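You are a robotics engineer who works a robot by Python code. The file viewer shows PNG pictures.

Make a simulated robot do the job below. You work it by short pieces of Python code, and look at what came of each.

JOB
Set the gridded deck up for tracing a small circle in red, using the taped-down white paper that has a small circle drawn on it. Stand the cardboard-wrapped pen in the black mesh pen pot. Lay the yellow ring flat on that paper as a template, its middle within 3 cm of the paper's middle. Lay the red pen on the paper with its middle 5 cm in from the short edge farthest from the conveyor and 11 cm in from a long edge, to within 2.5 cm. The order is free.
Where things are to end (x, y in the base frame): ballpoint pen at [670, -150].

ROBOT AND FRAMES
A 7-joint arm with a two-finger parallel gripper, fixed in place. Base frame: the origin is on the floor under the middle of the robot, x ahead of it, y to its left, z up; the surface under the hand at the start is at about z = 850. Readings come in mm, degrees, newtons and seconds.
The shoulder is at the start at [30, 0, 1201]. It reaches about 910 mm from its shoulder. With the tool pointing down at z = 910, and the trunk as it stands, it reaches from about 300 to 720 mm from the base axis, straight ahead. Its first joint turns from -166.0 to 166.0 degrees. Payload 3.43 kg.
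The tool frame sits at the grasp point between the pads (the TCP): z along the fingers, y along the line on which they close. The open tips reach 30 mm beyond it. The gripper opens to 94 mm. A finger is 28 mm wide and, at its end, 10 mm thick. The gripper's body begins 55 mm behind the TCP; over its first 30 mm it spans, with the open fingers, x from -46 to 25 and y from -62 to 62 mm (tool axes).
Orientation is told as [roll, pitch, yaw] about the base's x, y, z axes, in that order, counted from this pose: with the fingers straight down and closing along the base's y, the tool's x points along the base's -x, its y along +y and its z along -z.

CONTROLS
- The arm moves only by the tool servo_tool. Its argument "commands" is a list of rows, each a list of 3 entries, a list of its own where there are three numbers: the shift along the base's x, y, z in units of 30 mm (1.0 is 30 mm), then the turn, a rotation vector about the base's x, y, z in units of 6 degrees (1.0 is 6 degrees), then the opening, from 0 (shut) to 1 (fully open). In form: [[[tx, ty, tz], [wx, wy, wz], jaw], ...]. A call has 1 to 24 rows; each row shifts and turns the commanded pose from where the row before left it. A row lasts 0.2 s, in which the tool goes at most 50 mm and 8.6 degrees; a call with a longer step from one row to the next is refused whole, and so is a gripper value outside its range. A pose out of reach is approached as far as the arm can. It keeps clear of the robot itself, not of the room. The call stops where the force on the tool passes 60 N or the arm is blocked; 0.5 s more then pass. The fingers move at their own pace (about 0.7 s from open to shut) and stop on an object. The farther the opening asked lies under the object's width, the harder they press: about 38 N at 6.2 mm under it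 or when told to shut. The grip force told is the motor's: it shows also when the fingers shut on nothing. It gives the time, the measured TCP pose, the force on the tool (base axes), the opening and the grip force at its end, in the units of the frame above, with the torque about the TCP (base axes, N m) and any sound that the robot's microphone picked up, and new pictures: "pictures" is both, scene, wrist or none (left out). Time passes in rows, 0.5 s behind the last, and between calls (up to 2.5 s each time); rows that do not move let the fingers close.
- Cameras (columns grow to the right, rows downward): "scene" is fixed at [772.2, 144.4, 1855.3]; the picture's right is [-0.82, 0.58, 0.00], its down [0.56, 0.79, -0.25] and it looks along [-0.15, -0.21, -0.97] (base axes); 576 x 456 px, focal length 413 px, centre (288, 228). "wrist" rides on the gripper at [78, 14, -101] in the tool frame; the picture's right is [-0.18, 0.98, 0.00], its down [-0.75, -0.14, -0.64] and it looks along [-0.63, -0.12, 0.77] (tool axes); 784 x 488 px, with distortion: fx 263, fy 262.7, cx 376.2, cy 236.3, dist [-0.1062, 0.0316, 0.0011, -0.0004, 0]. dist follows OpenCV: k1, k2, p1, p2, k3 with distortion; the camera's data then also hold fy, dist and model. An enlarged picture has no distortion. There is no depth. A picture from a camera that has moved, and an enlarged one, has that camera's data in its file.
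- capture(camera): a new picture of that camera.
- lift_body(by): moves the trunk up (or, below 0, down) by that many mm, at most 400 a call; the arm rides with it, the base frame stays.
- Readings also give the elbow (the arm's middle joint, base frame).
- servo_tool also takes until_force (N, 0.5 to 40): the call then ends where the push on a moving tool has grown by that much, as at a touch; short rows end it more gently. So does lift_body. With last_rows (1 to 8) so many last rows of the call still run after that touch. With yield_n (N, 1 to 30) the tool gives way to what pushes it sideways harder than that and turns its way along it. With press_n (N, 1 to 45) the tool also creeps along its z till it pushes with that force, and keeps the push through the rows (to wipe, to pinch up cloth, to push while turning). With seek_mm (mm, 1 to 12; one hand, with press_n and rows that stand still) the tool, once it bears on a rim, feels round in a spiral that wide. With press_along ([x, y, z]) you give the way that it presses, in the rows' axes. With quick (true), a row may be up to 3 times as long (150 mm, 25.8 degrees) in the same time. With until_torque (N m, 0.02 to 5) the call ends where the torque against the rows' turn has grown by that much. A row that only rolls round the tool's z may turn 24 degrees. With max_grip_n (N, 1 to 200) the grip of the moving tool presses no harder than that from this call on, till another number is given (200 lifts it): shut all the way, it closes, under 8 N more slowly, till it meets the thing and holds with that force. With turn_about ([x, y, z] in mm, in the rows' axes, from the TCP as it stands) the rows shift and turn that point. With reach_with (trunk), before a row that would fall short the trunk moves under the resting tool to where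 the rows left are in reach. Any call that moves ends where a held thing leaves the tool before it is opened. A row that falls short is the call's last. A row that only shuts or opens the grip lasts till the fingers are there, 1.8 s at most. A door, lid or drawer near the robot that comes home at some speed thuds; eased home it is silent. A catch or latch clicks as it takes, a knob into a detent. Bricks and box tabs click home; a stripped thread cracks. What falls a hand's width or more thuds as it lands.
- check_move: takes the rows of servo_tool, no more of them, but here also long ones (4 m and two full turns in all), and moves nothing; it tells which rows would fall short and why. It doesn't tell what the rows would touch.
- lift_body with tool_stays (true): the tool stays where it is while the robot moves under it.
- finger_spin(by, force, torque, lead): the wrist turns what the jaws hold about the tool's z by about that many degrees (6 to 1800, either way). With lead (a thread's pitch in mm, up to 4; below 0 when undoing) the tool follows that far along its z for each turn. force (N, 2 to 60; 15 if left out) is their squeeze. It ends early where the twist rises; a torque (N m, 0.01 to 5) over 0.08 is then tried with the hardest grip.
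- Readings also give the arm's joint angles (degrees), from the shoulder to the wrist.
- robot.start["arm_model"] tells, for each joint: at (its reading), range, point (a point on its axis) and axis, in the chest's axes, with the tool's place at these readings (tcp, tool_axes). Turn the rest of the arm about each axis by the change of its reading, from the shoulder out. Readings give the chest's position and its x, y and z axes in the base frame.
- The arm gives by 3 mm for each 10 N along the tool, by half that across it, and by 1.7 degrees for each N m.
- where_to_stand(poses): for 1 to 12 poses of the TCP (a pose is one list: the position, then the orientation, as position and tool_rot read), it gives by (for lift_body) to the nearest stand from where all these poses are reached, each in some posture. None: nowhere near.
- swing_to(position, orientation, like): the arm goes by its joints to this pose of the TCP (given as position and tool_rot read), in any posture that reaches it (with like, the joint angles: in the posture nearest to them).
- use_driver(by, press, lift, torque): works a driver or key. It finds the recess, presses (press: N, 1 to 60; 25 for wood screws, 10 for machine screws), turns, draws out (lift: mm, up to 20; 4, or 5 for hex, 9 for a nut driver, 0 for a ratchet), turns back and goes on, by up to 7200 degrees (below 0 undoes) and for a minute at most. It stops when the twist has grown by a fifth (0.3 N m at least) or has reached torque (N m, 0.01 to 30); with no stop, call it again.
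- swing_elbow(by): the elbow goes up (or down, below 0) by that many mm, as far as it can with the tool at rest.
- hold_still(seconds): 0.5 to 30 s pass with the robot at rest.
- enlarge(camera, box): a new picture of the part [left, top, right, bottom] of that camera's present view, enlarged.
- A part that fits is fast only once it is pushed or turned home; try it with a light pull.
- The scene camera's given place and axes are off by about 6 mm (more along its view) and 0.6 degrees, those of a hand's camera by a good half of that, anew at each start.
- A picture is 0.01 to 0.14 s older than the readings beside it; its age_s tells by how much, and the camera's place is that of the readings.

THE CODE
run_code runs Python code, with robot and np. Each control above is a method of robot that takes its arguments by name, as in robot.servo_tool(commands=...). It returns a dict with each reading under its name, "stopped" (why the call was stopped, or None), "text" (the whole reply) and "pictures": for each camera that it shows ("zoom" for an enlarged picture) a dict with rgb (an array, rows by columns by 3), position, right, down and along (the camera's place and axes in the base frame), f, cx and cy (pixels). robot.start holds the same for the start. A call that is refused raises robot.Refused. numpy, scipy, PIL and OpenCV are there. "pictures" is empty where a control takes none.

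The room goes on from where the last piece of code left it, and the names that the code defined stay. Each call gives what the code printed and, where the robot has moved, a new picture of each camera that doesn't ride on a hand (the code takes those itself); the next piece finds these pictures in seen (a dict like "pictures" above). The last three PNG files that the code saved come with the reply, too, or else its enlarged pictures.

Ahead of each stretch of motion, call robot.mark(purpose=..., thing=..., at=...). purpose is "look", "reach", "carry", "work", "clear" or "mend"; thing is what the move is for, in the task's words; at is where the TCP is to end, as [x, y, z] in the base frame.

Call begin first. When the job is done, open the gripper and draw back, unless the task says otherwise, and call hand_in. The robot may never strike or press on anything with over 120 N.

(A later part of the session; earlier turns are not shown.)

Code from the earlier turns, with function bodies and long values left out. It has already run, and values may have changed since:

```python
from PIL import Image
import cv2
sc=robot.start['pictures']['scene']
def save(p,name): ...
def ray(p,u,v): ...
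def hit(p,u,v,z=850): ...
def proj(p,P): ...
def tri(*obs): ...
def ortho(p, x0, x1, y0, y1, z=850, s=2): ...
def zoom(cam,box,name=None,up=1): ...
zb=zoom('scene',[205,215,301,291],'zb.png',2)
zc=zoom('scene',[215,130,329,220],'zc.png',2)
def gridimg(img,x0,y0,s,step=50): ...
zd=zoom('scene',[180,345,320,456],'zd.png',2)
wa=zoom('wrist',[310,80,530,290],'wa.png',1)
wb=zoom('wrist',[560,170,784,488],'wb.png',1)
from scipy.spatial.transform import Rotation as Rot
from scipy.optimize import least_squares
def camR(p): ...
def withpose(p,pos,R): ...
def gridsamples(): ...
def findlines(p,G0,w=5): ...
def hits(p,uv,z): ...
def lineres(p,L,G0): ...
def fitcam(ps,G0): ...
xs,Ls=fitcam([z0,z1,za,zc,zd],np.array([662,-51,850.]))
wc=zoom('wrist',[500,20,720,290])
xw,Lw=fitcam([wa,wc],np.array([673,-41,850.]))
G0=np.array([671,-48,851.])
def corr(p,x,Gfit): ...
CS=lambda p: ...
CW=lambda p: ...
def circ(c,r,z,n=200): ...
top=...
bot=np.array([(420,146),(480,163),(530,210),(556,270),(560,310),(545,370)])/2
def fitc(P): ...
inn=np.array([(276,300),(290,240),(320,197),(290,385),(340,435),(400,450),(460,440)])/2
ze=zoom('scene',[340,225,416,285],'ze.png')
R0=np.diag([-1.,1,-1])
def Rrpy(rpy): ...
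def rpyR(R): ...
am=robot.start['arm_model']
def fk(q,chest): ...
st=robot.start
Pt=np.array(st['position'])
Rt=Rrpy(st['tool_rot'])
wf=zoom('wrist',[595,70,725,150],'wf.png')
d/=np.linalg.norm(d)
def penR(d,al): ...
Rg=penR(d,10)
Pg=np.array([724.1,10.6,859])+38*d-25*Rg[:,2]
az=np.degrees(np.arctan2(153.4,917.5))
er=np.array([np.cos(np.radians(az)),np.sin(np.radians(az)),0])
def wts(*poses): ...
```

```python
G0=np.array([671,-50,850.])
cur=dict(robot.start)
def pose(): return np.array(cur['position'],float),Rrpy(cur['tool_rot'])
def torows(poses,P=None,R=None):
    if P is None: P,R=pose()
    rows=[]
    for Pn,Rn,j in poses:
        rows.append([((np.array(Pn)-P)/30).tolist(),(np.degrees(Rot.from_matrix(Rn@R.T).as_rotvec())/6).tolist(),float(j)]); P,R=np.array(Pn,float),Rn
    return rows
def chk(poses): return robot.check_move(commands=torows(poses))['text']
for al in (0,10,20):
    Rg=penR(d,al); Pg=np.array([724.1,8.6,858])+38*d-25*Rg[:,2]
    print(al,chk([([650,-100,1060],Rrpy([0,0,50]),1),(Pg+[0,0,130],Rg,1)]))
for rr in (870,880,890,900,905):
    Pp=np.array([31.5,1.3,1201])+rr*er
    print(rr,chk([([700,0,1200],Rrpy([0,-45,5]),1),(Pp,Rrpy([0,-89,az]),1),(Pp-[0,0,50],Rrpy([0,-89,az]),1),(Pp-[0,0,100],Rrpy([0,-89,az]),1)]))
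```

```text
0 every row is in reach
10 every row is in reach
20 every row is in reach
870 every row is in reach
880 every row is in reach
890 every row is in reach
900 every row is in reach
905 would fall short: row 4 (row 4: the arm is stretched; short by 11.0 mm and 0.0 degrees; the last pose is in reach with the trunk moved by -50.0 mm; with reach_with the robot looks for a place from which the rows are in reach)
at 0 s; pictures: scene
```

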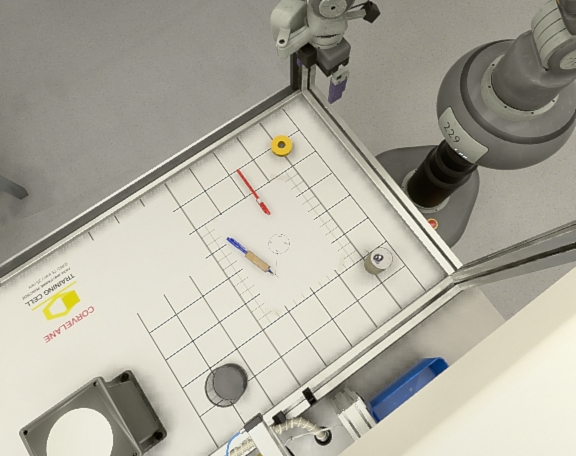

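```python
from math import comb
def upd(r):
    global cur
    if 'position' in r: cur=r
    print({k:r.get(k) for k in ('stopped','t','position','tool_rot','ft_force','torque','finger_gap','finger_force','joint angles','elbow','chest position')})
    extra=[l for l in r['text'].split('\n') if l.split(':')[0] not in ('t','position','tool_rot','ft_force','torque','finger_gap','finger_force','joint angles','elbow','chest position','chest axes','trunk travel left (down, up)')]
    if extra: print(extra)
    return r
def bez(C,u):
    n=len(C)-1; u=np.atleast_1d(u)[:,None]
    return sum(comb(n,i)*u**i*(1-u)**(n-i)*np.array(C[i],float) for i in range(n+1))
ss=lambda t:(lambda t:t*t*(3-2*t))(np.clip(t,0,1))
def path(ctrl,R1,n,j0,j1=None,rw=(0,1),jw=(0,1),start=None):
    P,R=start or pose(); j1=j0 if j1 is None else j1
    B=bez([P]+list(ctrl),np.linspace(0,1,400)); L=np.r_[0,np.cumsum(np.linalg.norm(np.diff(B,axis=0),axis=1))]
    rv=Rot.from_matrix(R1@R.T).as_rotvec(); out=[]
    for k in range(1,n+1):
        t=k/n; s=ss(t)*L[-1]
        out.append((np.array([np.interp(s,L,B[:,i]) for i in range(3)]),Rot.from_rotvec(rv*ss((t-rw[0])/(rw[1]-rw[0]))).as_matrix()@R,j1 if t>=jw[0] else j0))
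    return out
def run(poses,**kw):
    rows=torows(poses)
    return upd(robot.servo_tool(commands=rows,**kw))
J=lambda mm:mm/94.
ring=np.array([514,-260.5])
robot.mark(purpose='reach',thing='yellow ring',at=[514,-260.5,883])
upd(robot.lift_body(by=-130))
r=run(path([[*ring,1000],[*ring,925]],Rrpy([0,0,0]),7,J(78)))
w1=zoom('wrist',[200,40,600,290],'w1.png')
Image.fromarray(gridimg(ortho(w1,430,680,-360,-110,850,3),430,-360,3,25)).save('o1.png')
V=[(w1,*pose())]
```

```text
{'stopped': None, 't': 2.0, 'position': [442.3, -225.2, 1027.8], 'tool_rot': [0.1, 0.0, 0.0], 'ft_force': [0.8, 0.1, 0.4], 'torque': [0.02, 0.04, 0.05], 'finger_gap': 94.2, 'finger_force': 0.0, 'joint angles': [28.4, 22.2, -0.4, 102.5, 0.2, 55.2, -28.8], 'elbow': [181.5, -80.8, 1394.0], 'chest position': [-0.0, 1.3, 1072.5]}
{'stopped': None, 't': 4.0, 'position': [513.1, -260.8, 924.3], 'tool_rot': [0.1, 0.0, 0.0], 'ft_force': [0.8, -0.7, 1.0], 'torque': [0.02, -0.02, 0.06], 'finger_gap': 77.9, 'finger_force': 0.1, 'joint angles': [28.1, 41.5, -0.4, 89.1, 0.3, 49.5, -28.6], 'elbow': [266.1, -125.9, 1320.9], 'chest position': [0.1, 1.3, 1072.7]}
["joints allow a turn about the tool's z of: [240.0, -180.0]"]
at 4 s; pictures: scene, w1.png, o1.png
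```

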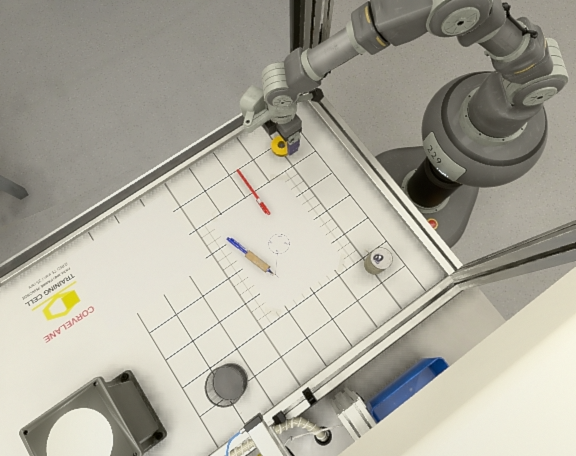

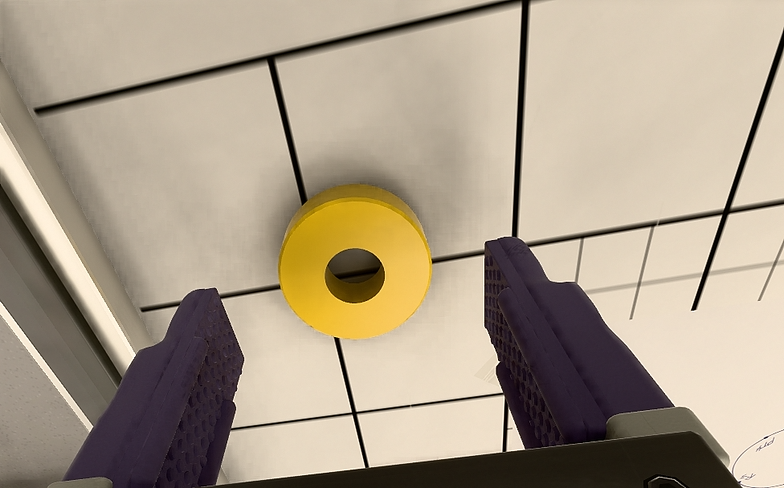

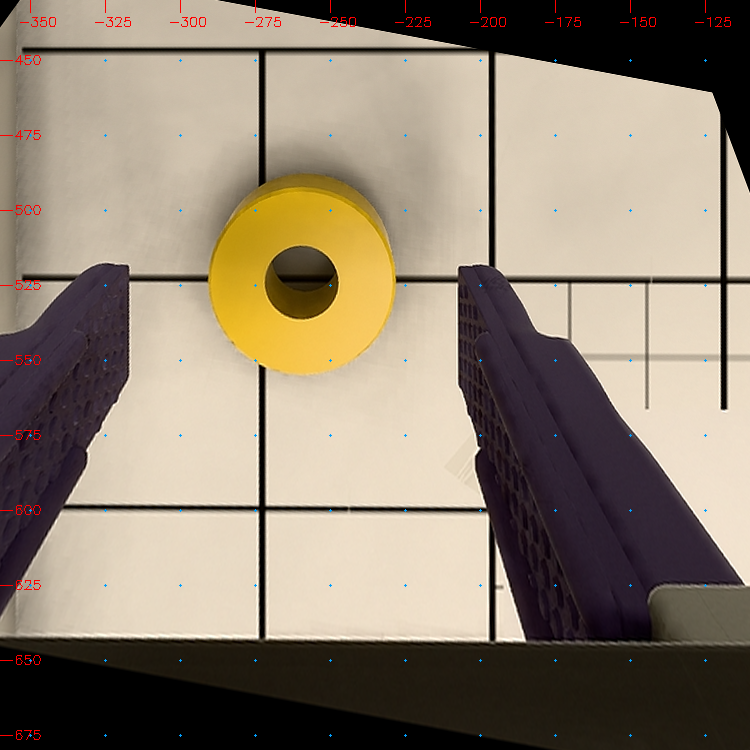

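```python
p=path([[513.5,-261,883.5]],Rrpy([0,0,0]),4,J(78))
p+= [(p[-1][0],p[-1][1],0.0)]
r=run(p,max_grip_n=20)
w=zoom('wrist',[200,40,600,290],'w1.png')
```

```text
{'stopped': None, 't': 7.0, 'position': [514.8, -260.8, 883.6], 'tool_rot': [0.2, 0.1, 0.0], 'ft_force': [0.2, -0.1, 1.5], 'torque': [0.07, -0.04, 0.02], 'finger_gap': 55.0, 'finger_force': 17.7, 'joint angles': [28.2, 45.6, -0.3, 89.4, 0.4, 45.1, -28.6], 'elbow': [281.8, -136.9, 1298.8], 'chest position': [-0.0, 1.3, 1072.7]}
["joints allow a turn about the tool's z of: [240.0, -180.0]"]
at 7 s; pictures: scene, w1.png
```

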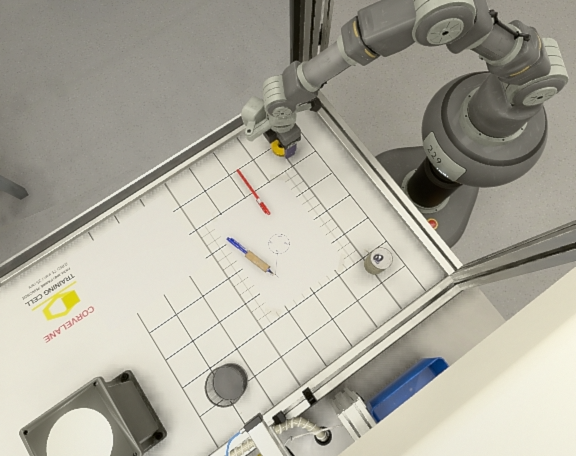

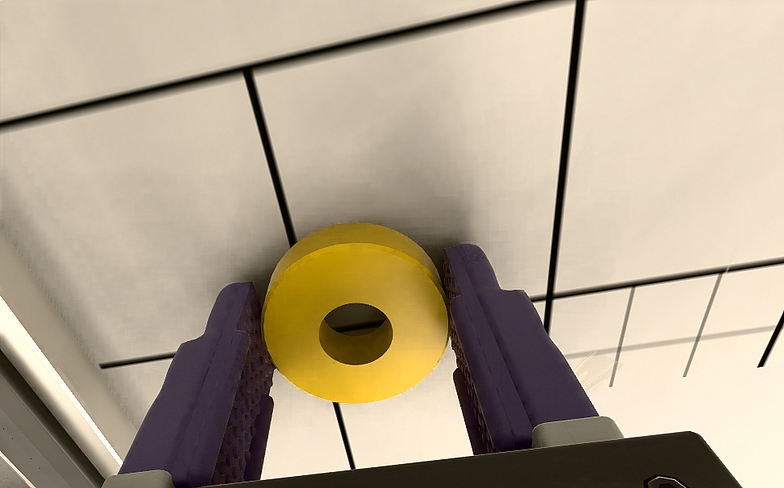

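```python
robot.mark(purpose='carry',thing='yellow ring',at=[671,-54,884])
p=path([[515,-261,960],[671,-54,970],[671,-54,884]],Rrpy([0,0,45]),13,0.0,rw=(0.15,0.85))
r=run(p)
w2=zoom('wrist',[140,0,660,320],'w1.png'); V.append((w2,*pose()))
```

```text
{'stopped': None, 't': 10.2, 'position': [670.1, -54.6, 884.2], 'tool_rot': [-0.4, -0.1, 44.8], 'ft_force': [-0.6, 0.3, -0.2], 'torque': [0.01, -0.02, -0.01], 'finger_gap': 55.0, 'finger_force': 17.7, 'joint angles': [9.6, 59.5, 9.6, 61.1, -9.8, 59.7, -44.5], 'elbow': [356.8, -47.2, 1225.8], 'chest position': [0.1, 1.4, 1072.7]}
["joints allow a turn about the tool's z of: [240.0, -140.0]"]
at 10 s; pictures: scene, w1.png
```

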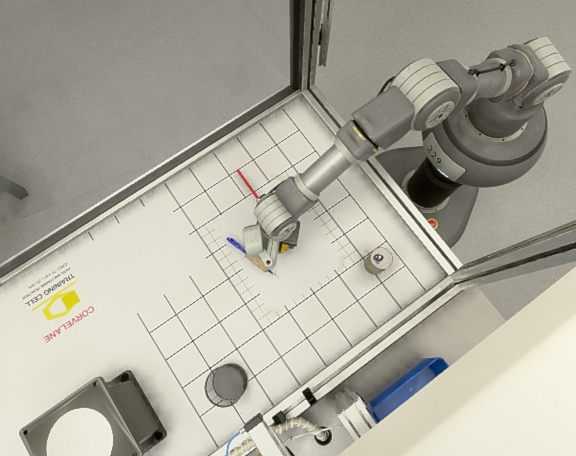

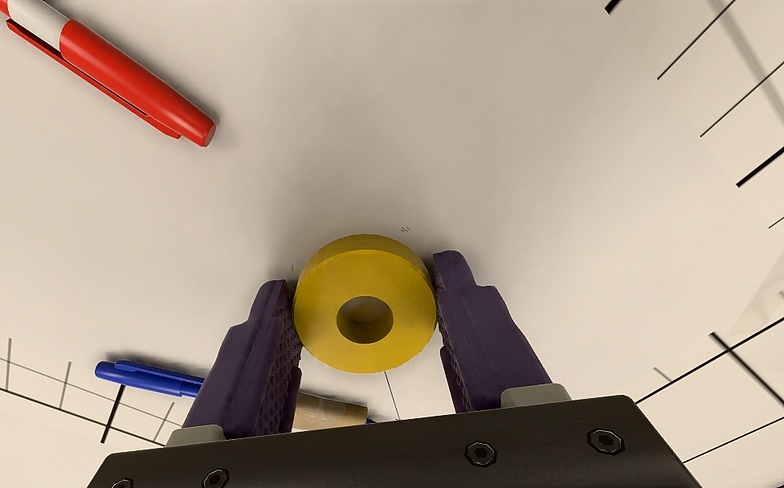

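```python
P,R=pose()
robot.mark(purpose='clear',thing='yellow ring',at=[670,-54.6,883.6])
r=run([(P-[0,0,0.6],R,0.0),(P-[0,0,0.6],R,J(72))])
robot.mark(purpose='reach',thing='red pen',at=[646,-197,881])
P,R=pose()
p=path([[P[0],P[1],955],[646,-197,965],[646,-197,912]],Rrpy([0,0,89.5]),10,J(72),J(32),rw=(0.2,0.95),jw=(0.45,1))
r=run(p)
w3=zoom('wrist',[140,0,660,320],'w1.png'); V.append((w3,*pose()))
```

```text
{'stopped': None, 't': 10.8, 'position': [670.5, -54.7, 883.7], 'tool_rot': [-0.4, -0.1, 44.8], 'ft_force': [0.1, -0.1, -0.3], 'torque': [-0.05, -0.02, 0.01], 'finger_gap': 72.0, 'finger_force': 0.1, 'joint angles': [9.5, 59.6, 9.6, 61.0, -9.8, 59.7, -44.5], 'elbow': [356.8, -47.2, 1225.8], 'chest position': [0.2, 1.4, 1072.7]}
["joints allow a turn about the tool's z of: [240.0, -140.0]"]
Traceback (most recent call last):
  File "code13", line 8, in <module>
    r=run(p)
  File "code10", line 24, in run
    return upd(robot.servo_tool(commands=rows,**kw))
               ~~~~~~~~~~~~~~~~^^^^^^^^^^^^^^^^^^^^
Refused: row 6 steps farther than a row can; nothing moved
at 11 s; pictures: scene
```

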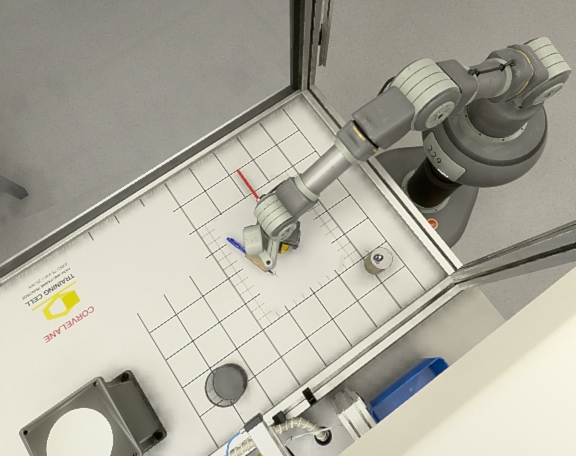

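```python
def steps(p):
    rows=torows(p); return max(np.linalg.norm(r[0])*30 for r in rows),max(np.linalg.norm(r[1])*6 for r in rows)
P,R=pose()
p=path([[P[0],P[1],960],[646,-197,965],[646,-197,912]],Rrpy([0,0,89.5]),12,J(72),J(32),rw=(0.2,0.95),jw=(0.45,1))
print(steps(p))
r=run(p)
w3=zoom('wrist',[140,0,660,320],'w1.png'); V.append((w3,*pose()))
```

```text
(np.float64(24.02575984417034), np.float64(7.36083191027743))
{'stopped': None, 't': 13.7, 'position': [645.7, -194.8, 912.6], 'tool_rot': [0.2, -0.1, 89.6], 'ft_force': [-0.2, -0.4, 0.1], 'torque': [0.0, 0.0, 0.0], 'finger_gap': 33.3, 'finger_force': 0.0, 'joint angles': [26.2, 59.4, 18.7, 57.9, -17.6, 65.4, -98.5], 'elbow': [332.7, -138.0, 1228.7], 'chest position': [0.2, 1.3, 1072.7]}
["joints allow a turn about the tool's z of: [300.0, -80.0]"]
at 14 s; pictures: scene, w1.png
```

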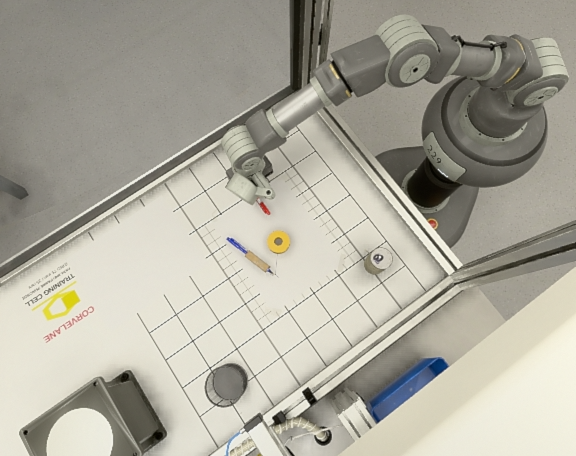

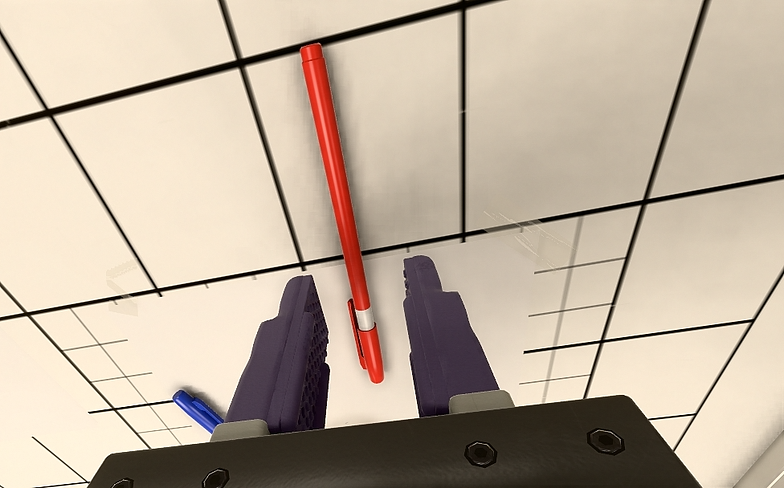

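```python
V=[(wa,Pt,Rt),(wc,Pt,Rt)]+V
def HE(p,R,h):
    return withpose(p,p['position']+R@h[:3],Rot.from_rotvec(R@np.radians(h[3:6])).as_matrix()@camR(p))
h=np.array([0,-3.5,3.9,0.416,-0.05,0.05,671,-50])
def calib():
    global h
    for w in (5,4):
        Ls=[findlines(HE(p,R,h),np.r_[h[6:8],850],w) for p,P,R in V]
        s=least_squares(lambda h:np.concatenate([lineres(HE(p,R,h),L,np.r_[h[6:8],850]) for (p,P,R),L in zip(V,Ls) if len(L)]),h,loss='soft_l1',f_scale=0.2); h=s.x
    print([len(L) for L in Ls],np.median(abs(s.fun)),np.round(h,2).tolist())
calib()
G0=np.r_[h[6:8],850]
c3=HE(w3,V[-1][2],h); c2=HE(w2,V[-2][2],h)
print('red tail',tri((c3,311,47),(CS(zc),113,200)))
print('red cap',tri((c3,377,380),(CS(zc),551/2,857/2),(c2,210,134)))
print('blue cap',tri((c3,177,394),(CS(zb),133,138.5),(c2,98,370)))
print('barrel w',hit(c3,327,170,854),hit(c3,344,168,854),'clip end',hit(c3,350,300,854))
Image.fromarray(gridimg(ortho(c3,560,800,-300,-80,854,4),560,-300,4,25)).save('o1.png')
```

```text
[250, 342, 66, 23, 109] 0.1948719365479974 [-3.94, -2.68, 3.58, 0.51, -0.08, 0.1, 675.22, -50.27]
red tail (array([ 649.6, -274.2,  854.8]), [0.024376041587707478, 0.02437604158751336])
red cap (array([ 650.7, -124.7,  855.3]), [0.5746379742255675, 0.5378150336300279, 0.9923229838724015])
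blue cap (array([ 772.2, -135.7,  856.3]), [0.51983820253306, 0.5881442145849923, 0.7257777713916338])
barrel w [ 653.3 -238.   854. ] [ 646.6 -237.4  854. ] clip end [ 656.1 -179.2  854. ]
at 14 s; pictures: o1.png
```

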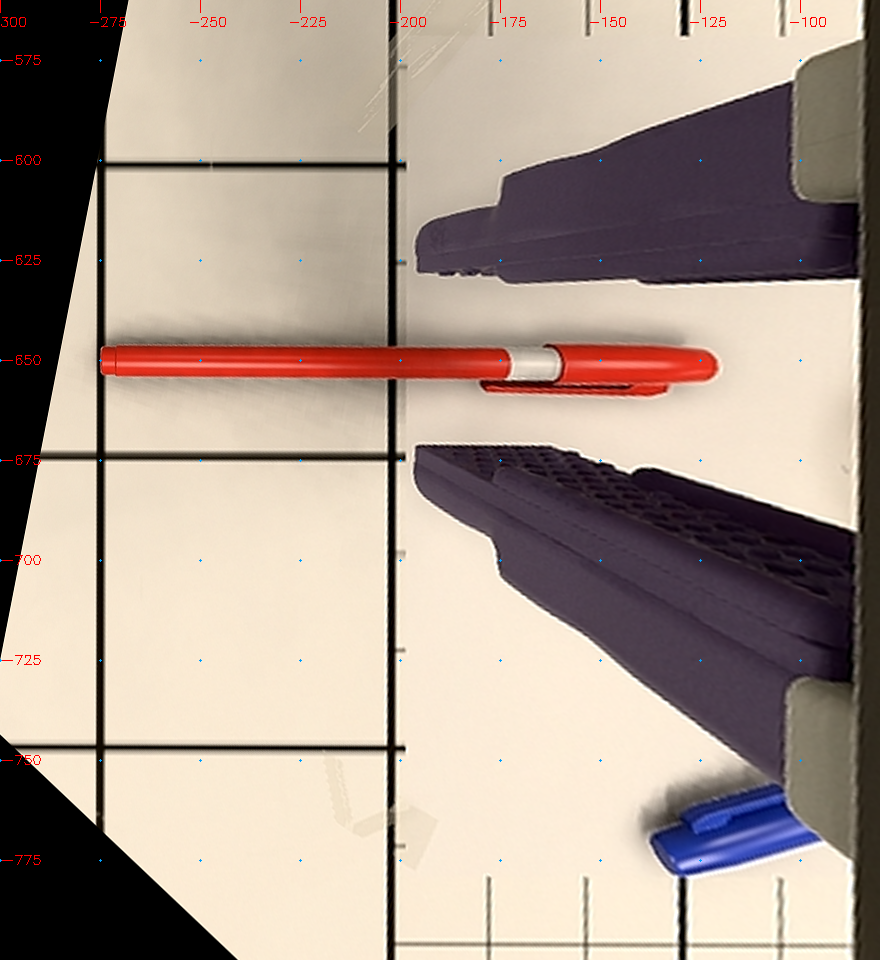

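```python
robot.mark(purpose='reach',thing='red pen',at=[650,-197.5,881])
p=path([[650,-197.5,900],[650,-197.5,881]],Rrpy([0,0,89.6]),4,J(32))
r=run(p,until_force=4)
w=zoom('wrist',[280,120,480,290],'w1.png')
```

```text
{'stopped': None, 't': 15.4, 'position': [650.2, -200.6, 880.2], 'tool_rot': [-0.2, 0.1, 89.6], 'ft_force': [0.1, 0.0, 0.7], 'torque': [0.02, -0.02, 0.0], 'finger_gap': 33.3, 'finger_force': 0.1, 'joint angles': [26.0, 62.5, 18.1, 57.1, -18.2, 62.6, -98.5], 'elbow': [338.4, -140.0, 1210.6], 'chest position': [0.1, 1.3, 1072.7]}
["joints allow a turn about the tool's z of: [300.0, -80.0]"]
at 15 s; pictures: scene, w1.png
```

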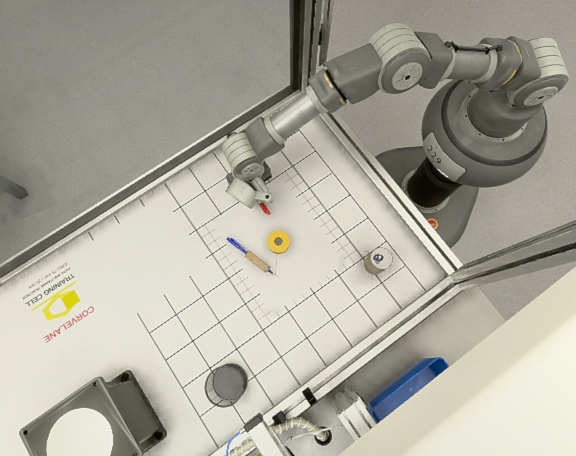

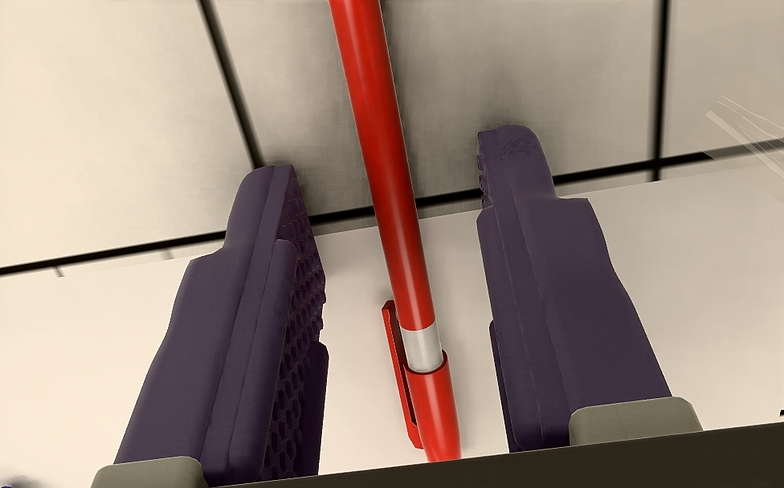

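```python
P,R=pose()
r=run([(P,R,0.0)],max_grip_n=18)
w=zoom('wrist',[280,120,480,290],'w1.png')
```

```text
{'stopped': None, 't': 17.3, 'position': [650.3, -200.6, 880.1], 'tool_rot': [0.0, 0.1, 89.5], 'ft_force': [-0.1, 0.3, 1.4], 'torque': [-0.01, -0.01, -0.01], 'finger_gap': 6.6, 'finger_force': 31.2, 'joint angles': [26.0, 62.7, 18.1, 56.8, -18.1, 62.9, -98.6], 'elbow': [341.3, -138.1, 1206.4], 'chest position': [-0.0, 1.3, 1072.7]}
['mean force: [-0.07, 0.01, 1.51]', "joints allow a turn about the tool's z of: [300.0, -80.0]"]
at 17 s; pictures: scene, w1.png
```

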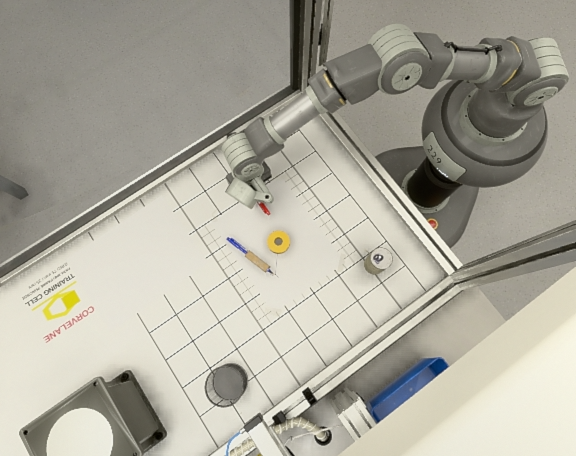

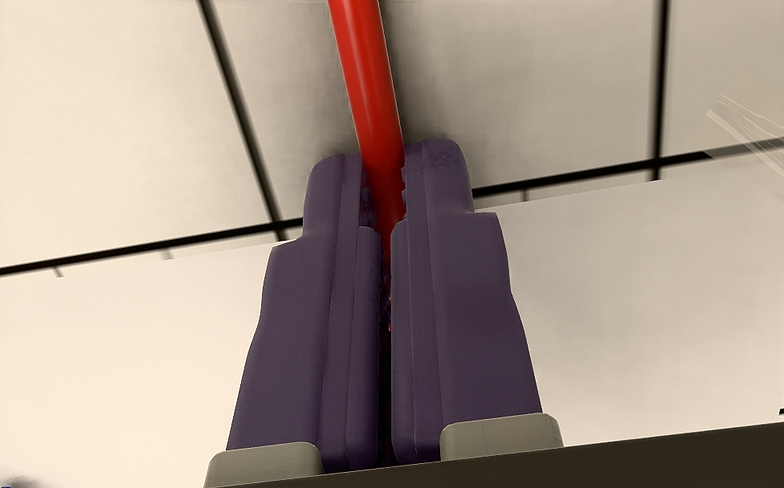

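```python
robot.mark(purpose='carry',thing='red pen',at=[672,-148,880.5])
P,R=pose()
p=path([[P[0],P[1],935],[672,-148,935],[672,-148,881]],Rrpy([0,0,0]),22,0.0,rw=(0.1,0.85))
print(steps(p))
r=run(p)
w4=zoom('wrist',[140,0,660,320],'w1.png'); V.append((w4,*pose()))
```

```text
(np.float64(7.489765207913452), np.float64(8.126106898678978))
{'stopped': None, 't': 21.9, 'position': [672.2, -146.5, 881.9], 'tool_rot': [-0.2, -0.1, 0.3], 'ft_force': [-0.1, -0.8, -0.7], 'torque': [0.0, -0.03, 0.0], 'finger_gap': 6.6, 'finger_force': 31.7, 'joint angles': [13.2, 62.9, 0.8, 53.8, -0.9, 63.2, -12.6], 'elbow': [360.9, -75.5, 1203.6], 'chest position': [0.2, 1.3, 1072.7]}
["joints allow a turn about the tool's z of: [200.0, -180.0]"]
at 22 s; pictures: scene, w1.png
```

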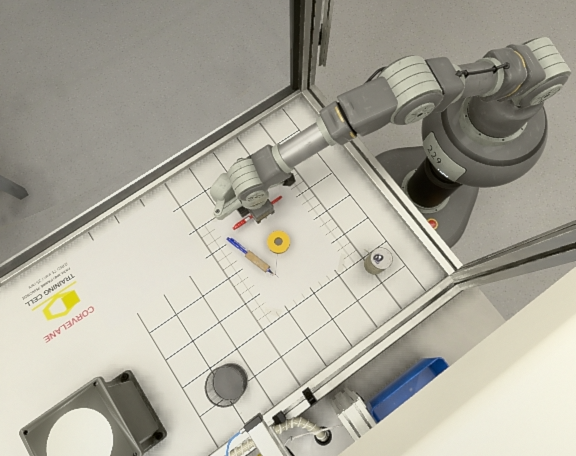

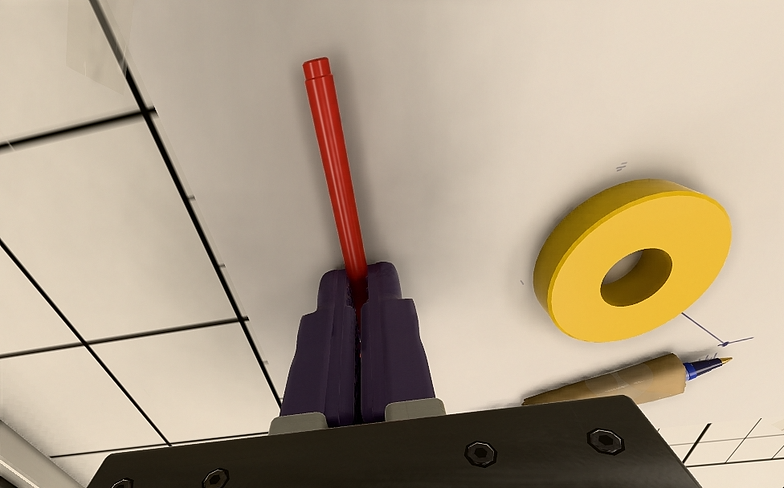

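```python
P,R=pose()
r=run([(P-[0,0,1.3],R,0.0),(P-[0,0,1.3],R,0.0),(P-[0,0,1.3],R,J(36))])
calib(); G0=np.r_[h[6:8],850]
w5=zoom('wrist',[480,170,660,290],'w1.png'); c5=HE(w5,pose()[1],h)
c4=HE(w4,V[-1][2],h)
print('tip',tri((c4,732,358),(CS(zb),831/2,716/2)))
w=zoom('wrist',[140,0,660,320],'w2.png')
```

```text
{'stopped': None, 't': 23.0, 'position': [673.7, -146.5, 882.0], 'tool_rot': [-0.2, 0.0, 0.3], 'ft_force': [0.8, -0.3, 0.3], 'torque': [0.01, -0.01, -0.03], 'finger_gap': 36.5, 'finger_force': 0.1, 'joint angles': [13.2, 63.1, 0.8, 53.6, -0.9, 63.3, -12.7], 'elbow': [365.1, -77.8, 1205.1], 'chest position': [0.1, 1.3, 1072.7]}
['mean force: [0.06, -0.29, 1.29]', "joints allow a turn about the tool's z of: [200.0, -180.0]"]
[250, 341, 67, 29, 127, 51] 0.19423653362662208 [-4.04, -2.7, 3.4, 0.51, -0.08, 0.09, 675.33, -50.17]
tip (array([728.8,   7.9, 856.2]), [0.5450739042582714, 0.5450739042581422])
at 23 s; pictures: scene, w1.png, w2.png
```

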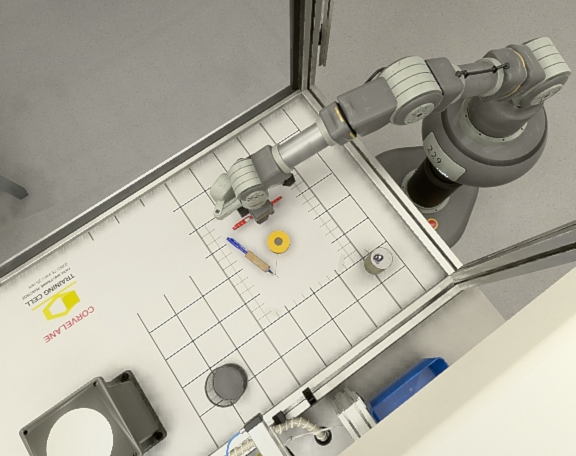

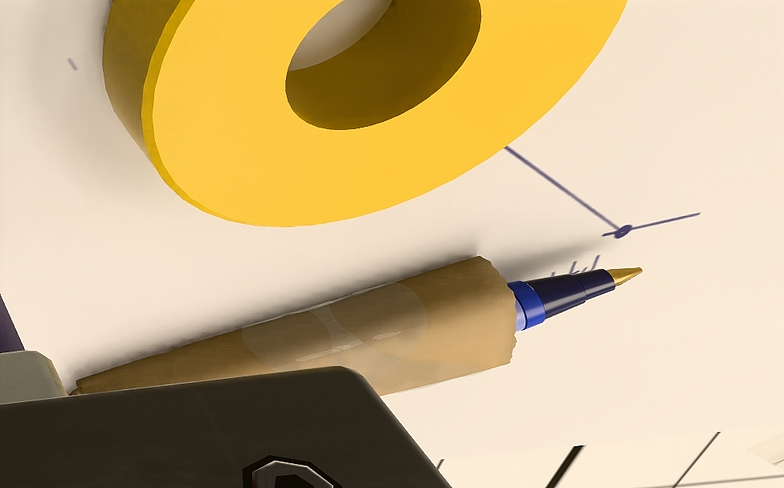

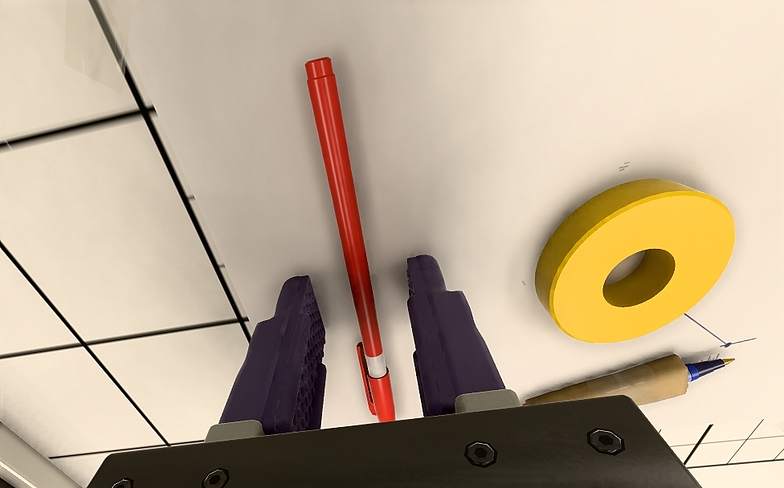

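```python
zh=zoom('scene',[205,150,310,235])
def overlay(p,pts,name,up=2):
    im=cv2.resize(p['rgb'],None,fx=up,fy=up,interpolation=cv2.INTER_CUBIC)
    for lab,X in pts:
        for u,v in proj(p,X):
            cv2.circle(im,(int(u*up),int(v*up)),2,(0,255,0),-1)
        if lab: cv2.putText(im,lab,(int(u*up)+4,int(v*up)),0,0.45,(255,0,255),1)
    Image.fromarray(im).save(name)
P,R=pose()
overlay(CS(zh),[(str(x),P+R@np.array([x,14,-101])) for x in (78,90,100,110,120)]+[('tcp',P)],'a.png')
s0=dict(CS(sc)); s0['rgb']=sc['rgb'][0:110,260:400].copy(); s0['cx']=sc['cx']-260
overlay(s0,[(str(x),Pt+Rt@np.array([x,14,-101])) for x in (78,90,100,110,120)]+[('tcp',Pt)],'b.png',7)
```

```text
at 23 s; pictures: a.png, b.png
```

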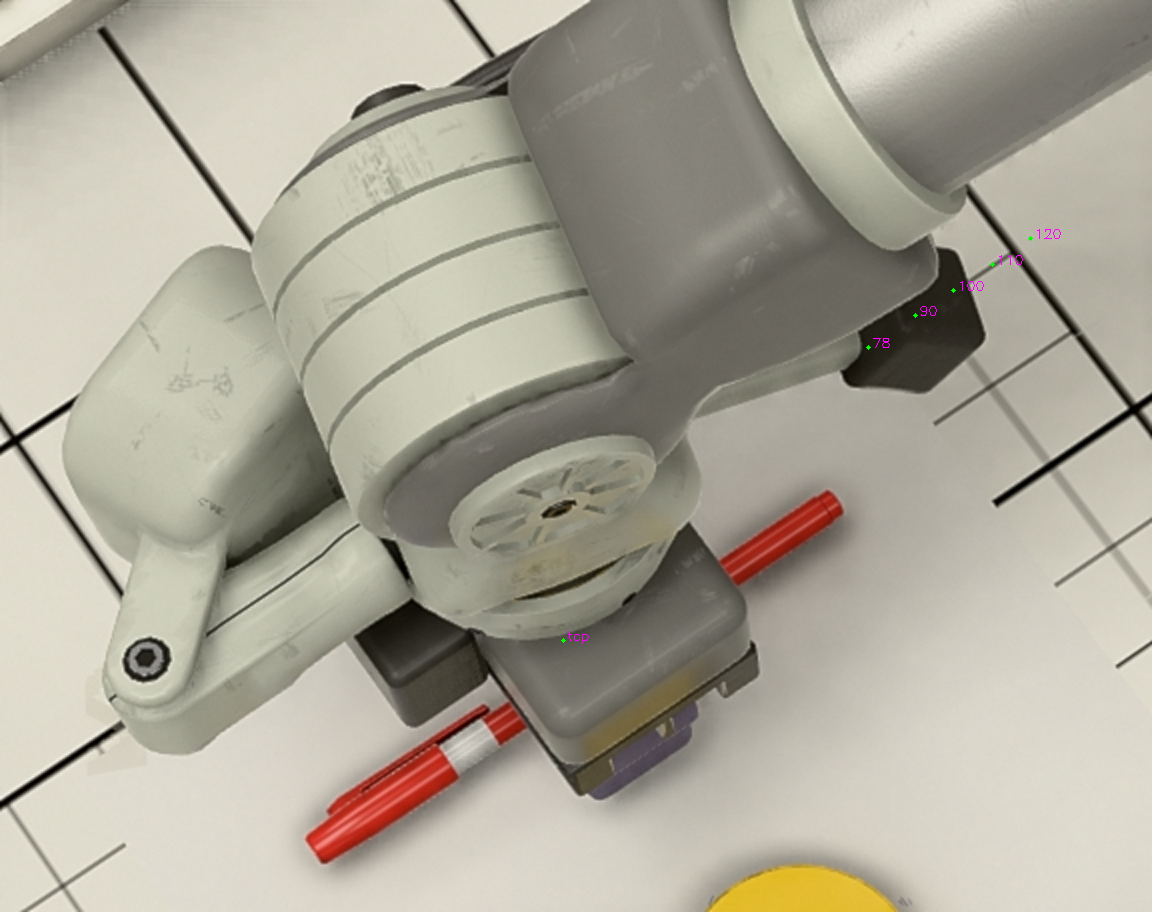

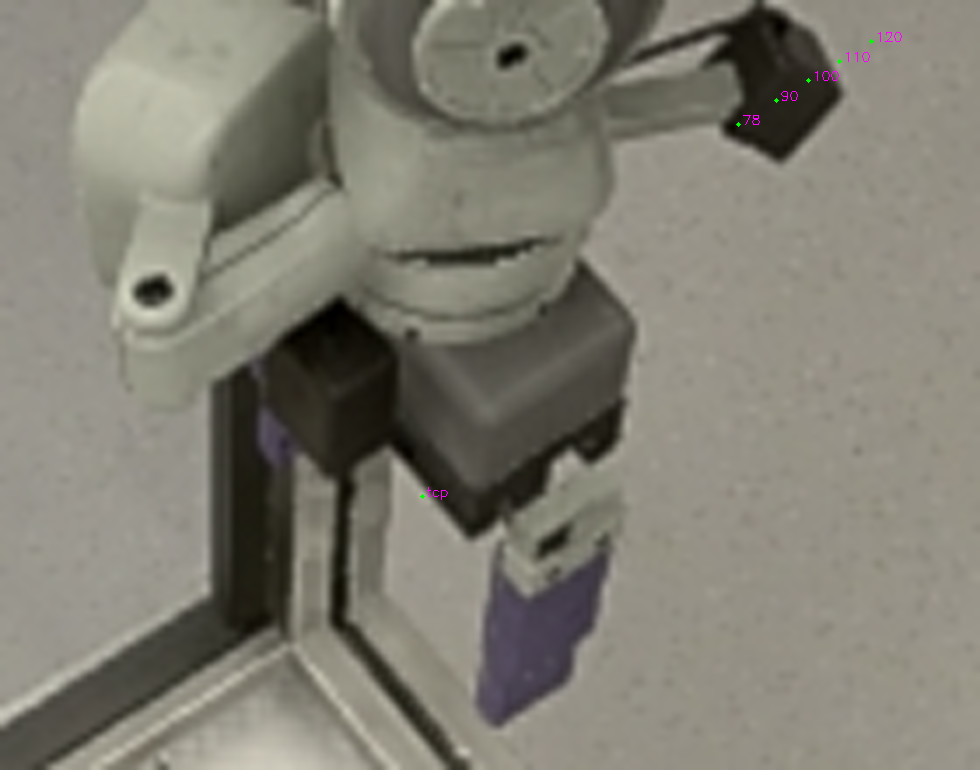

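```python
tip=np.array([728.8,7.9,856.2]); cap=np.array([772.2,-135.7,856.2]); d=(cap-tip)/np.linalg.norm(cap-tip)
Gp=tip+37*d
def rolled(R,a): return Rot.from_rotvec(d*np.radians(a)).as_matrix()@R
Rg=rolled(penR(d,10),1.0); Pg=Gp-26*Rg[:,2]
Rh=rolled(penR(d,10),2.0); Ph=Gp-56*Rh[:,2]
sh=np.array([29.9,1.4,1072.9])
print(Pg,rpyR(Rg),Rg[:,2].tolist(),np.linalg.norm(Pg-205*Rg[:,2]-sh),np.linalg.norm(Ph-205*Rh[:,2]-sh))
print([round((Pg+Rg@np.array([x,y,30]))[2],1) for x in (-14,14) for y in (-25,25)])
P,R=pose()
p=path([[P[0],P[1],955],[Ph[0],Ph[1],950],Ph],Rh,22,J(36.5),rw=(0.1,1))
print(steps(p),chk(p))
robot.mark(purpose='reach',thing='cardboard-wrapped pen',at=Pg.tolist())
r=run(p)
w6=zoom('wrist',[140,0,660,320],'w1.png'); V.append((w6,*pose()))
```

```text
[737.8 -23.3 881.8] [ -1.   10.  106.6] [0.0666894496776084, -0.1612501441633591, -0.9846577620214009] 694.3322987650184 689.1801588564746
[np.float64(850.3), np.float64(849.4), np.float64(855.1), np.float64(854.3)]
(np.float64(12.417329623184303), np.float64(8.060282900088087)) every row is in reach
{'stopped': None, 't': 27.8, 'position': [733.9, -19.2, 907.5], 'tool_rot': [-2.1, 9.8, 106.1], 'ft_force': [-0.9, 0.0, -0.7], 'torque': [0.02, -0.02, -0.01], 'finger_gap': 36.6, 'finger_force': 0.2, 'joint angles': [2.9, 69.6, 13.0, 36.6, -22.4, 70.9, -98.3], 'elbow': [383.9, -9.6, 1164.2], 'chest position': [0.1, 1.4, 1072.7]}
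["joints allow a turn about the tool's z of: [290.0, -80.0]"]
at 28 s; pictures: scene, w1.png
```

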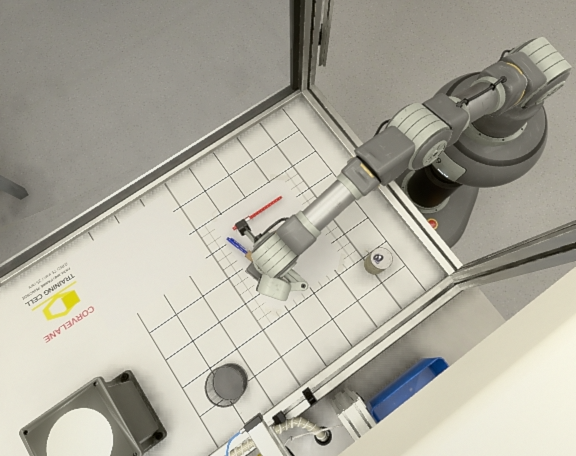

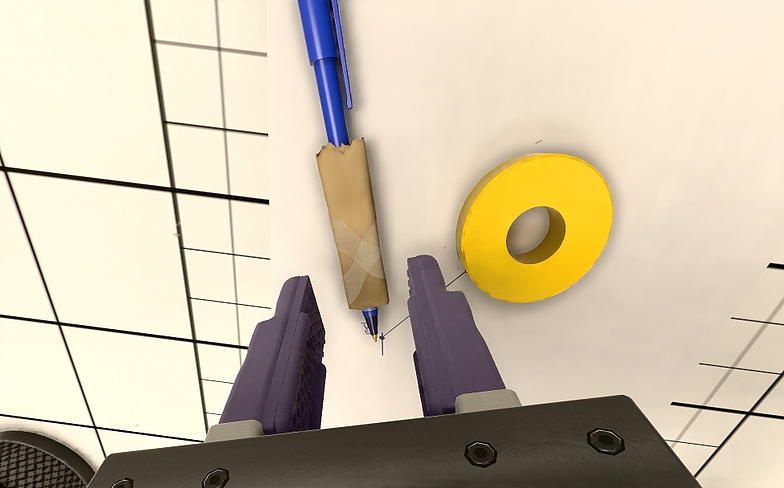

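```python
calib(); G0=np.r_[h[6:8],850]
P,R=pose(); c6=HE(w6,R,h)
for uv in [(376,342),(317,157),(363,139),(348,308),(388,302),(318,0)]: print(uv,hit(c6,*uv,856.2))
w7=robot.capture(camera='wrist')['pictures']['wrist']; c7=HE(w7,R,h)
pot=np.array([953.5,152.6])
overlay(c7,[('',circ(pot,41.5,z,40)) for z in (850,935)]+[('G',Gp)],'a.png')
```

```text
[251, 340, 67, 30, 128, 51, 76] 0.22431622855805955 [-4.01, -2.9, 3.33, 0.51, -0.08, 0.09, 675.38, -50.43]
(376, 342) [728.6   6.4 856.2]
(317, 157) [762.1 -70.7 856.2]
(363, 139) [745.  -78.5 856.2]
(348, 308) [744.2  -9.7 856.2]
(388, 302) [725.9 -15.3 856.2]
(318, 0) [ 764.  -115.2  856.2]
at 28 s; pictures: a.png
```

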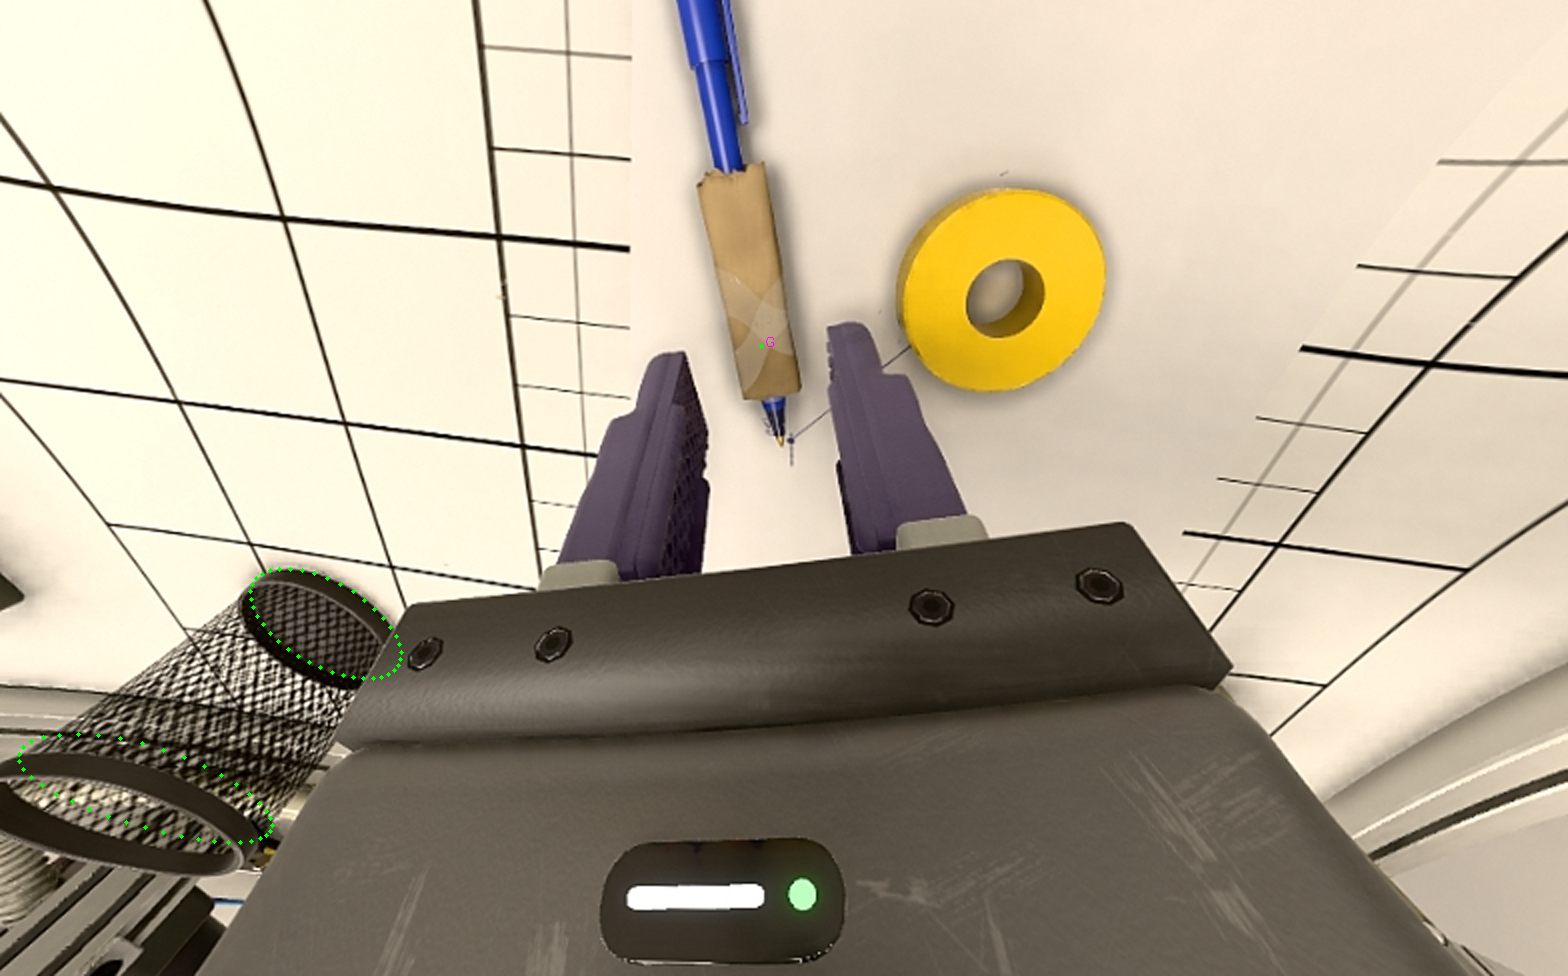

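```python
for z in (942,945,948,951):
    c,e=fitc(hits(CS(zd),top,z)); print(z,c)
ov=dict(c7); ov['rgb']=c7['rgb'][270:488,0:230].copy(); ov['cy']=c7['cy']-270
c,e=fitc(hits(CS(zd),top,948))
overlay(ov,[('',circ(c[:2],c[2],948,40))],'a.png',5)
P,R=pose()
Pg=np.array([737.6,-23.6,882.6])
p=path([Pg],Rg,4,J(36.5))
r=run(p,until_force=4)
w=zoom('wrist',[280,120,480,290],'w1.png')
```

```text
942 [951.9 152.2  41.4]
945 [951.4 152.2  41.2]
948 [950.8 152.2  41.1]
951 [950.2 152.1  41. ]
{'stopped': None, 't': 29.5, 'position': [737.3, -23.0, 883.9], 'tool_rot': [-1.0, 10.0, 106.8], 'ft_force': [-1.5, 0.4, -0.8], 'torque': [-0.02, -0.02, 0.0], 'finger_gap': 36.6, 'finger_force': 0.1, 'joint angles': [2.5, 73.8, 12.7, 32.2, -22.7, 72.0, -99.5], 'elbow': [389.9, -10.4, 1140.2], 'chest position': [0.1, 1.4, 1072.7]}
["joints allow a turn about the tool's z of: [280.0, -80.0]"]
at 29 s; pictures: scene, a.png, w1.png
```

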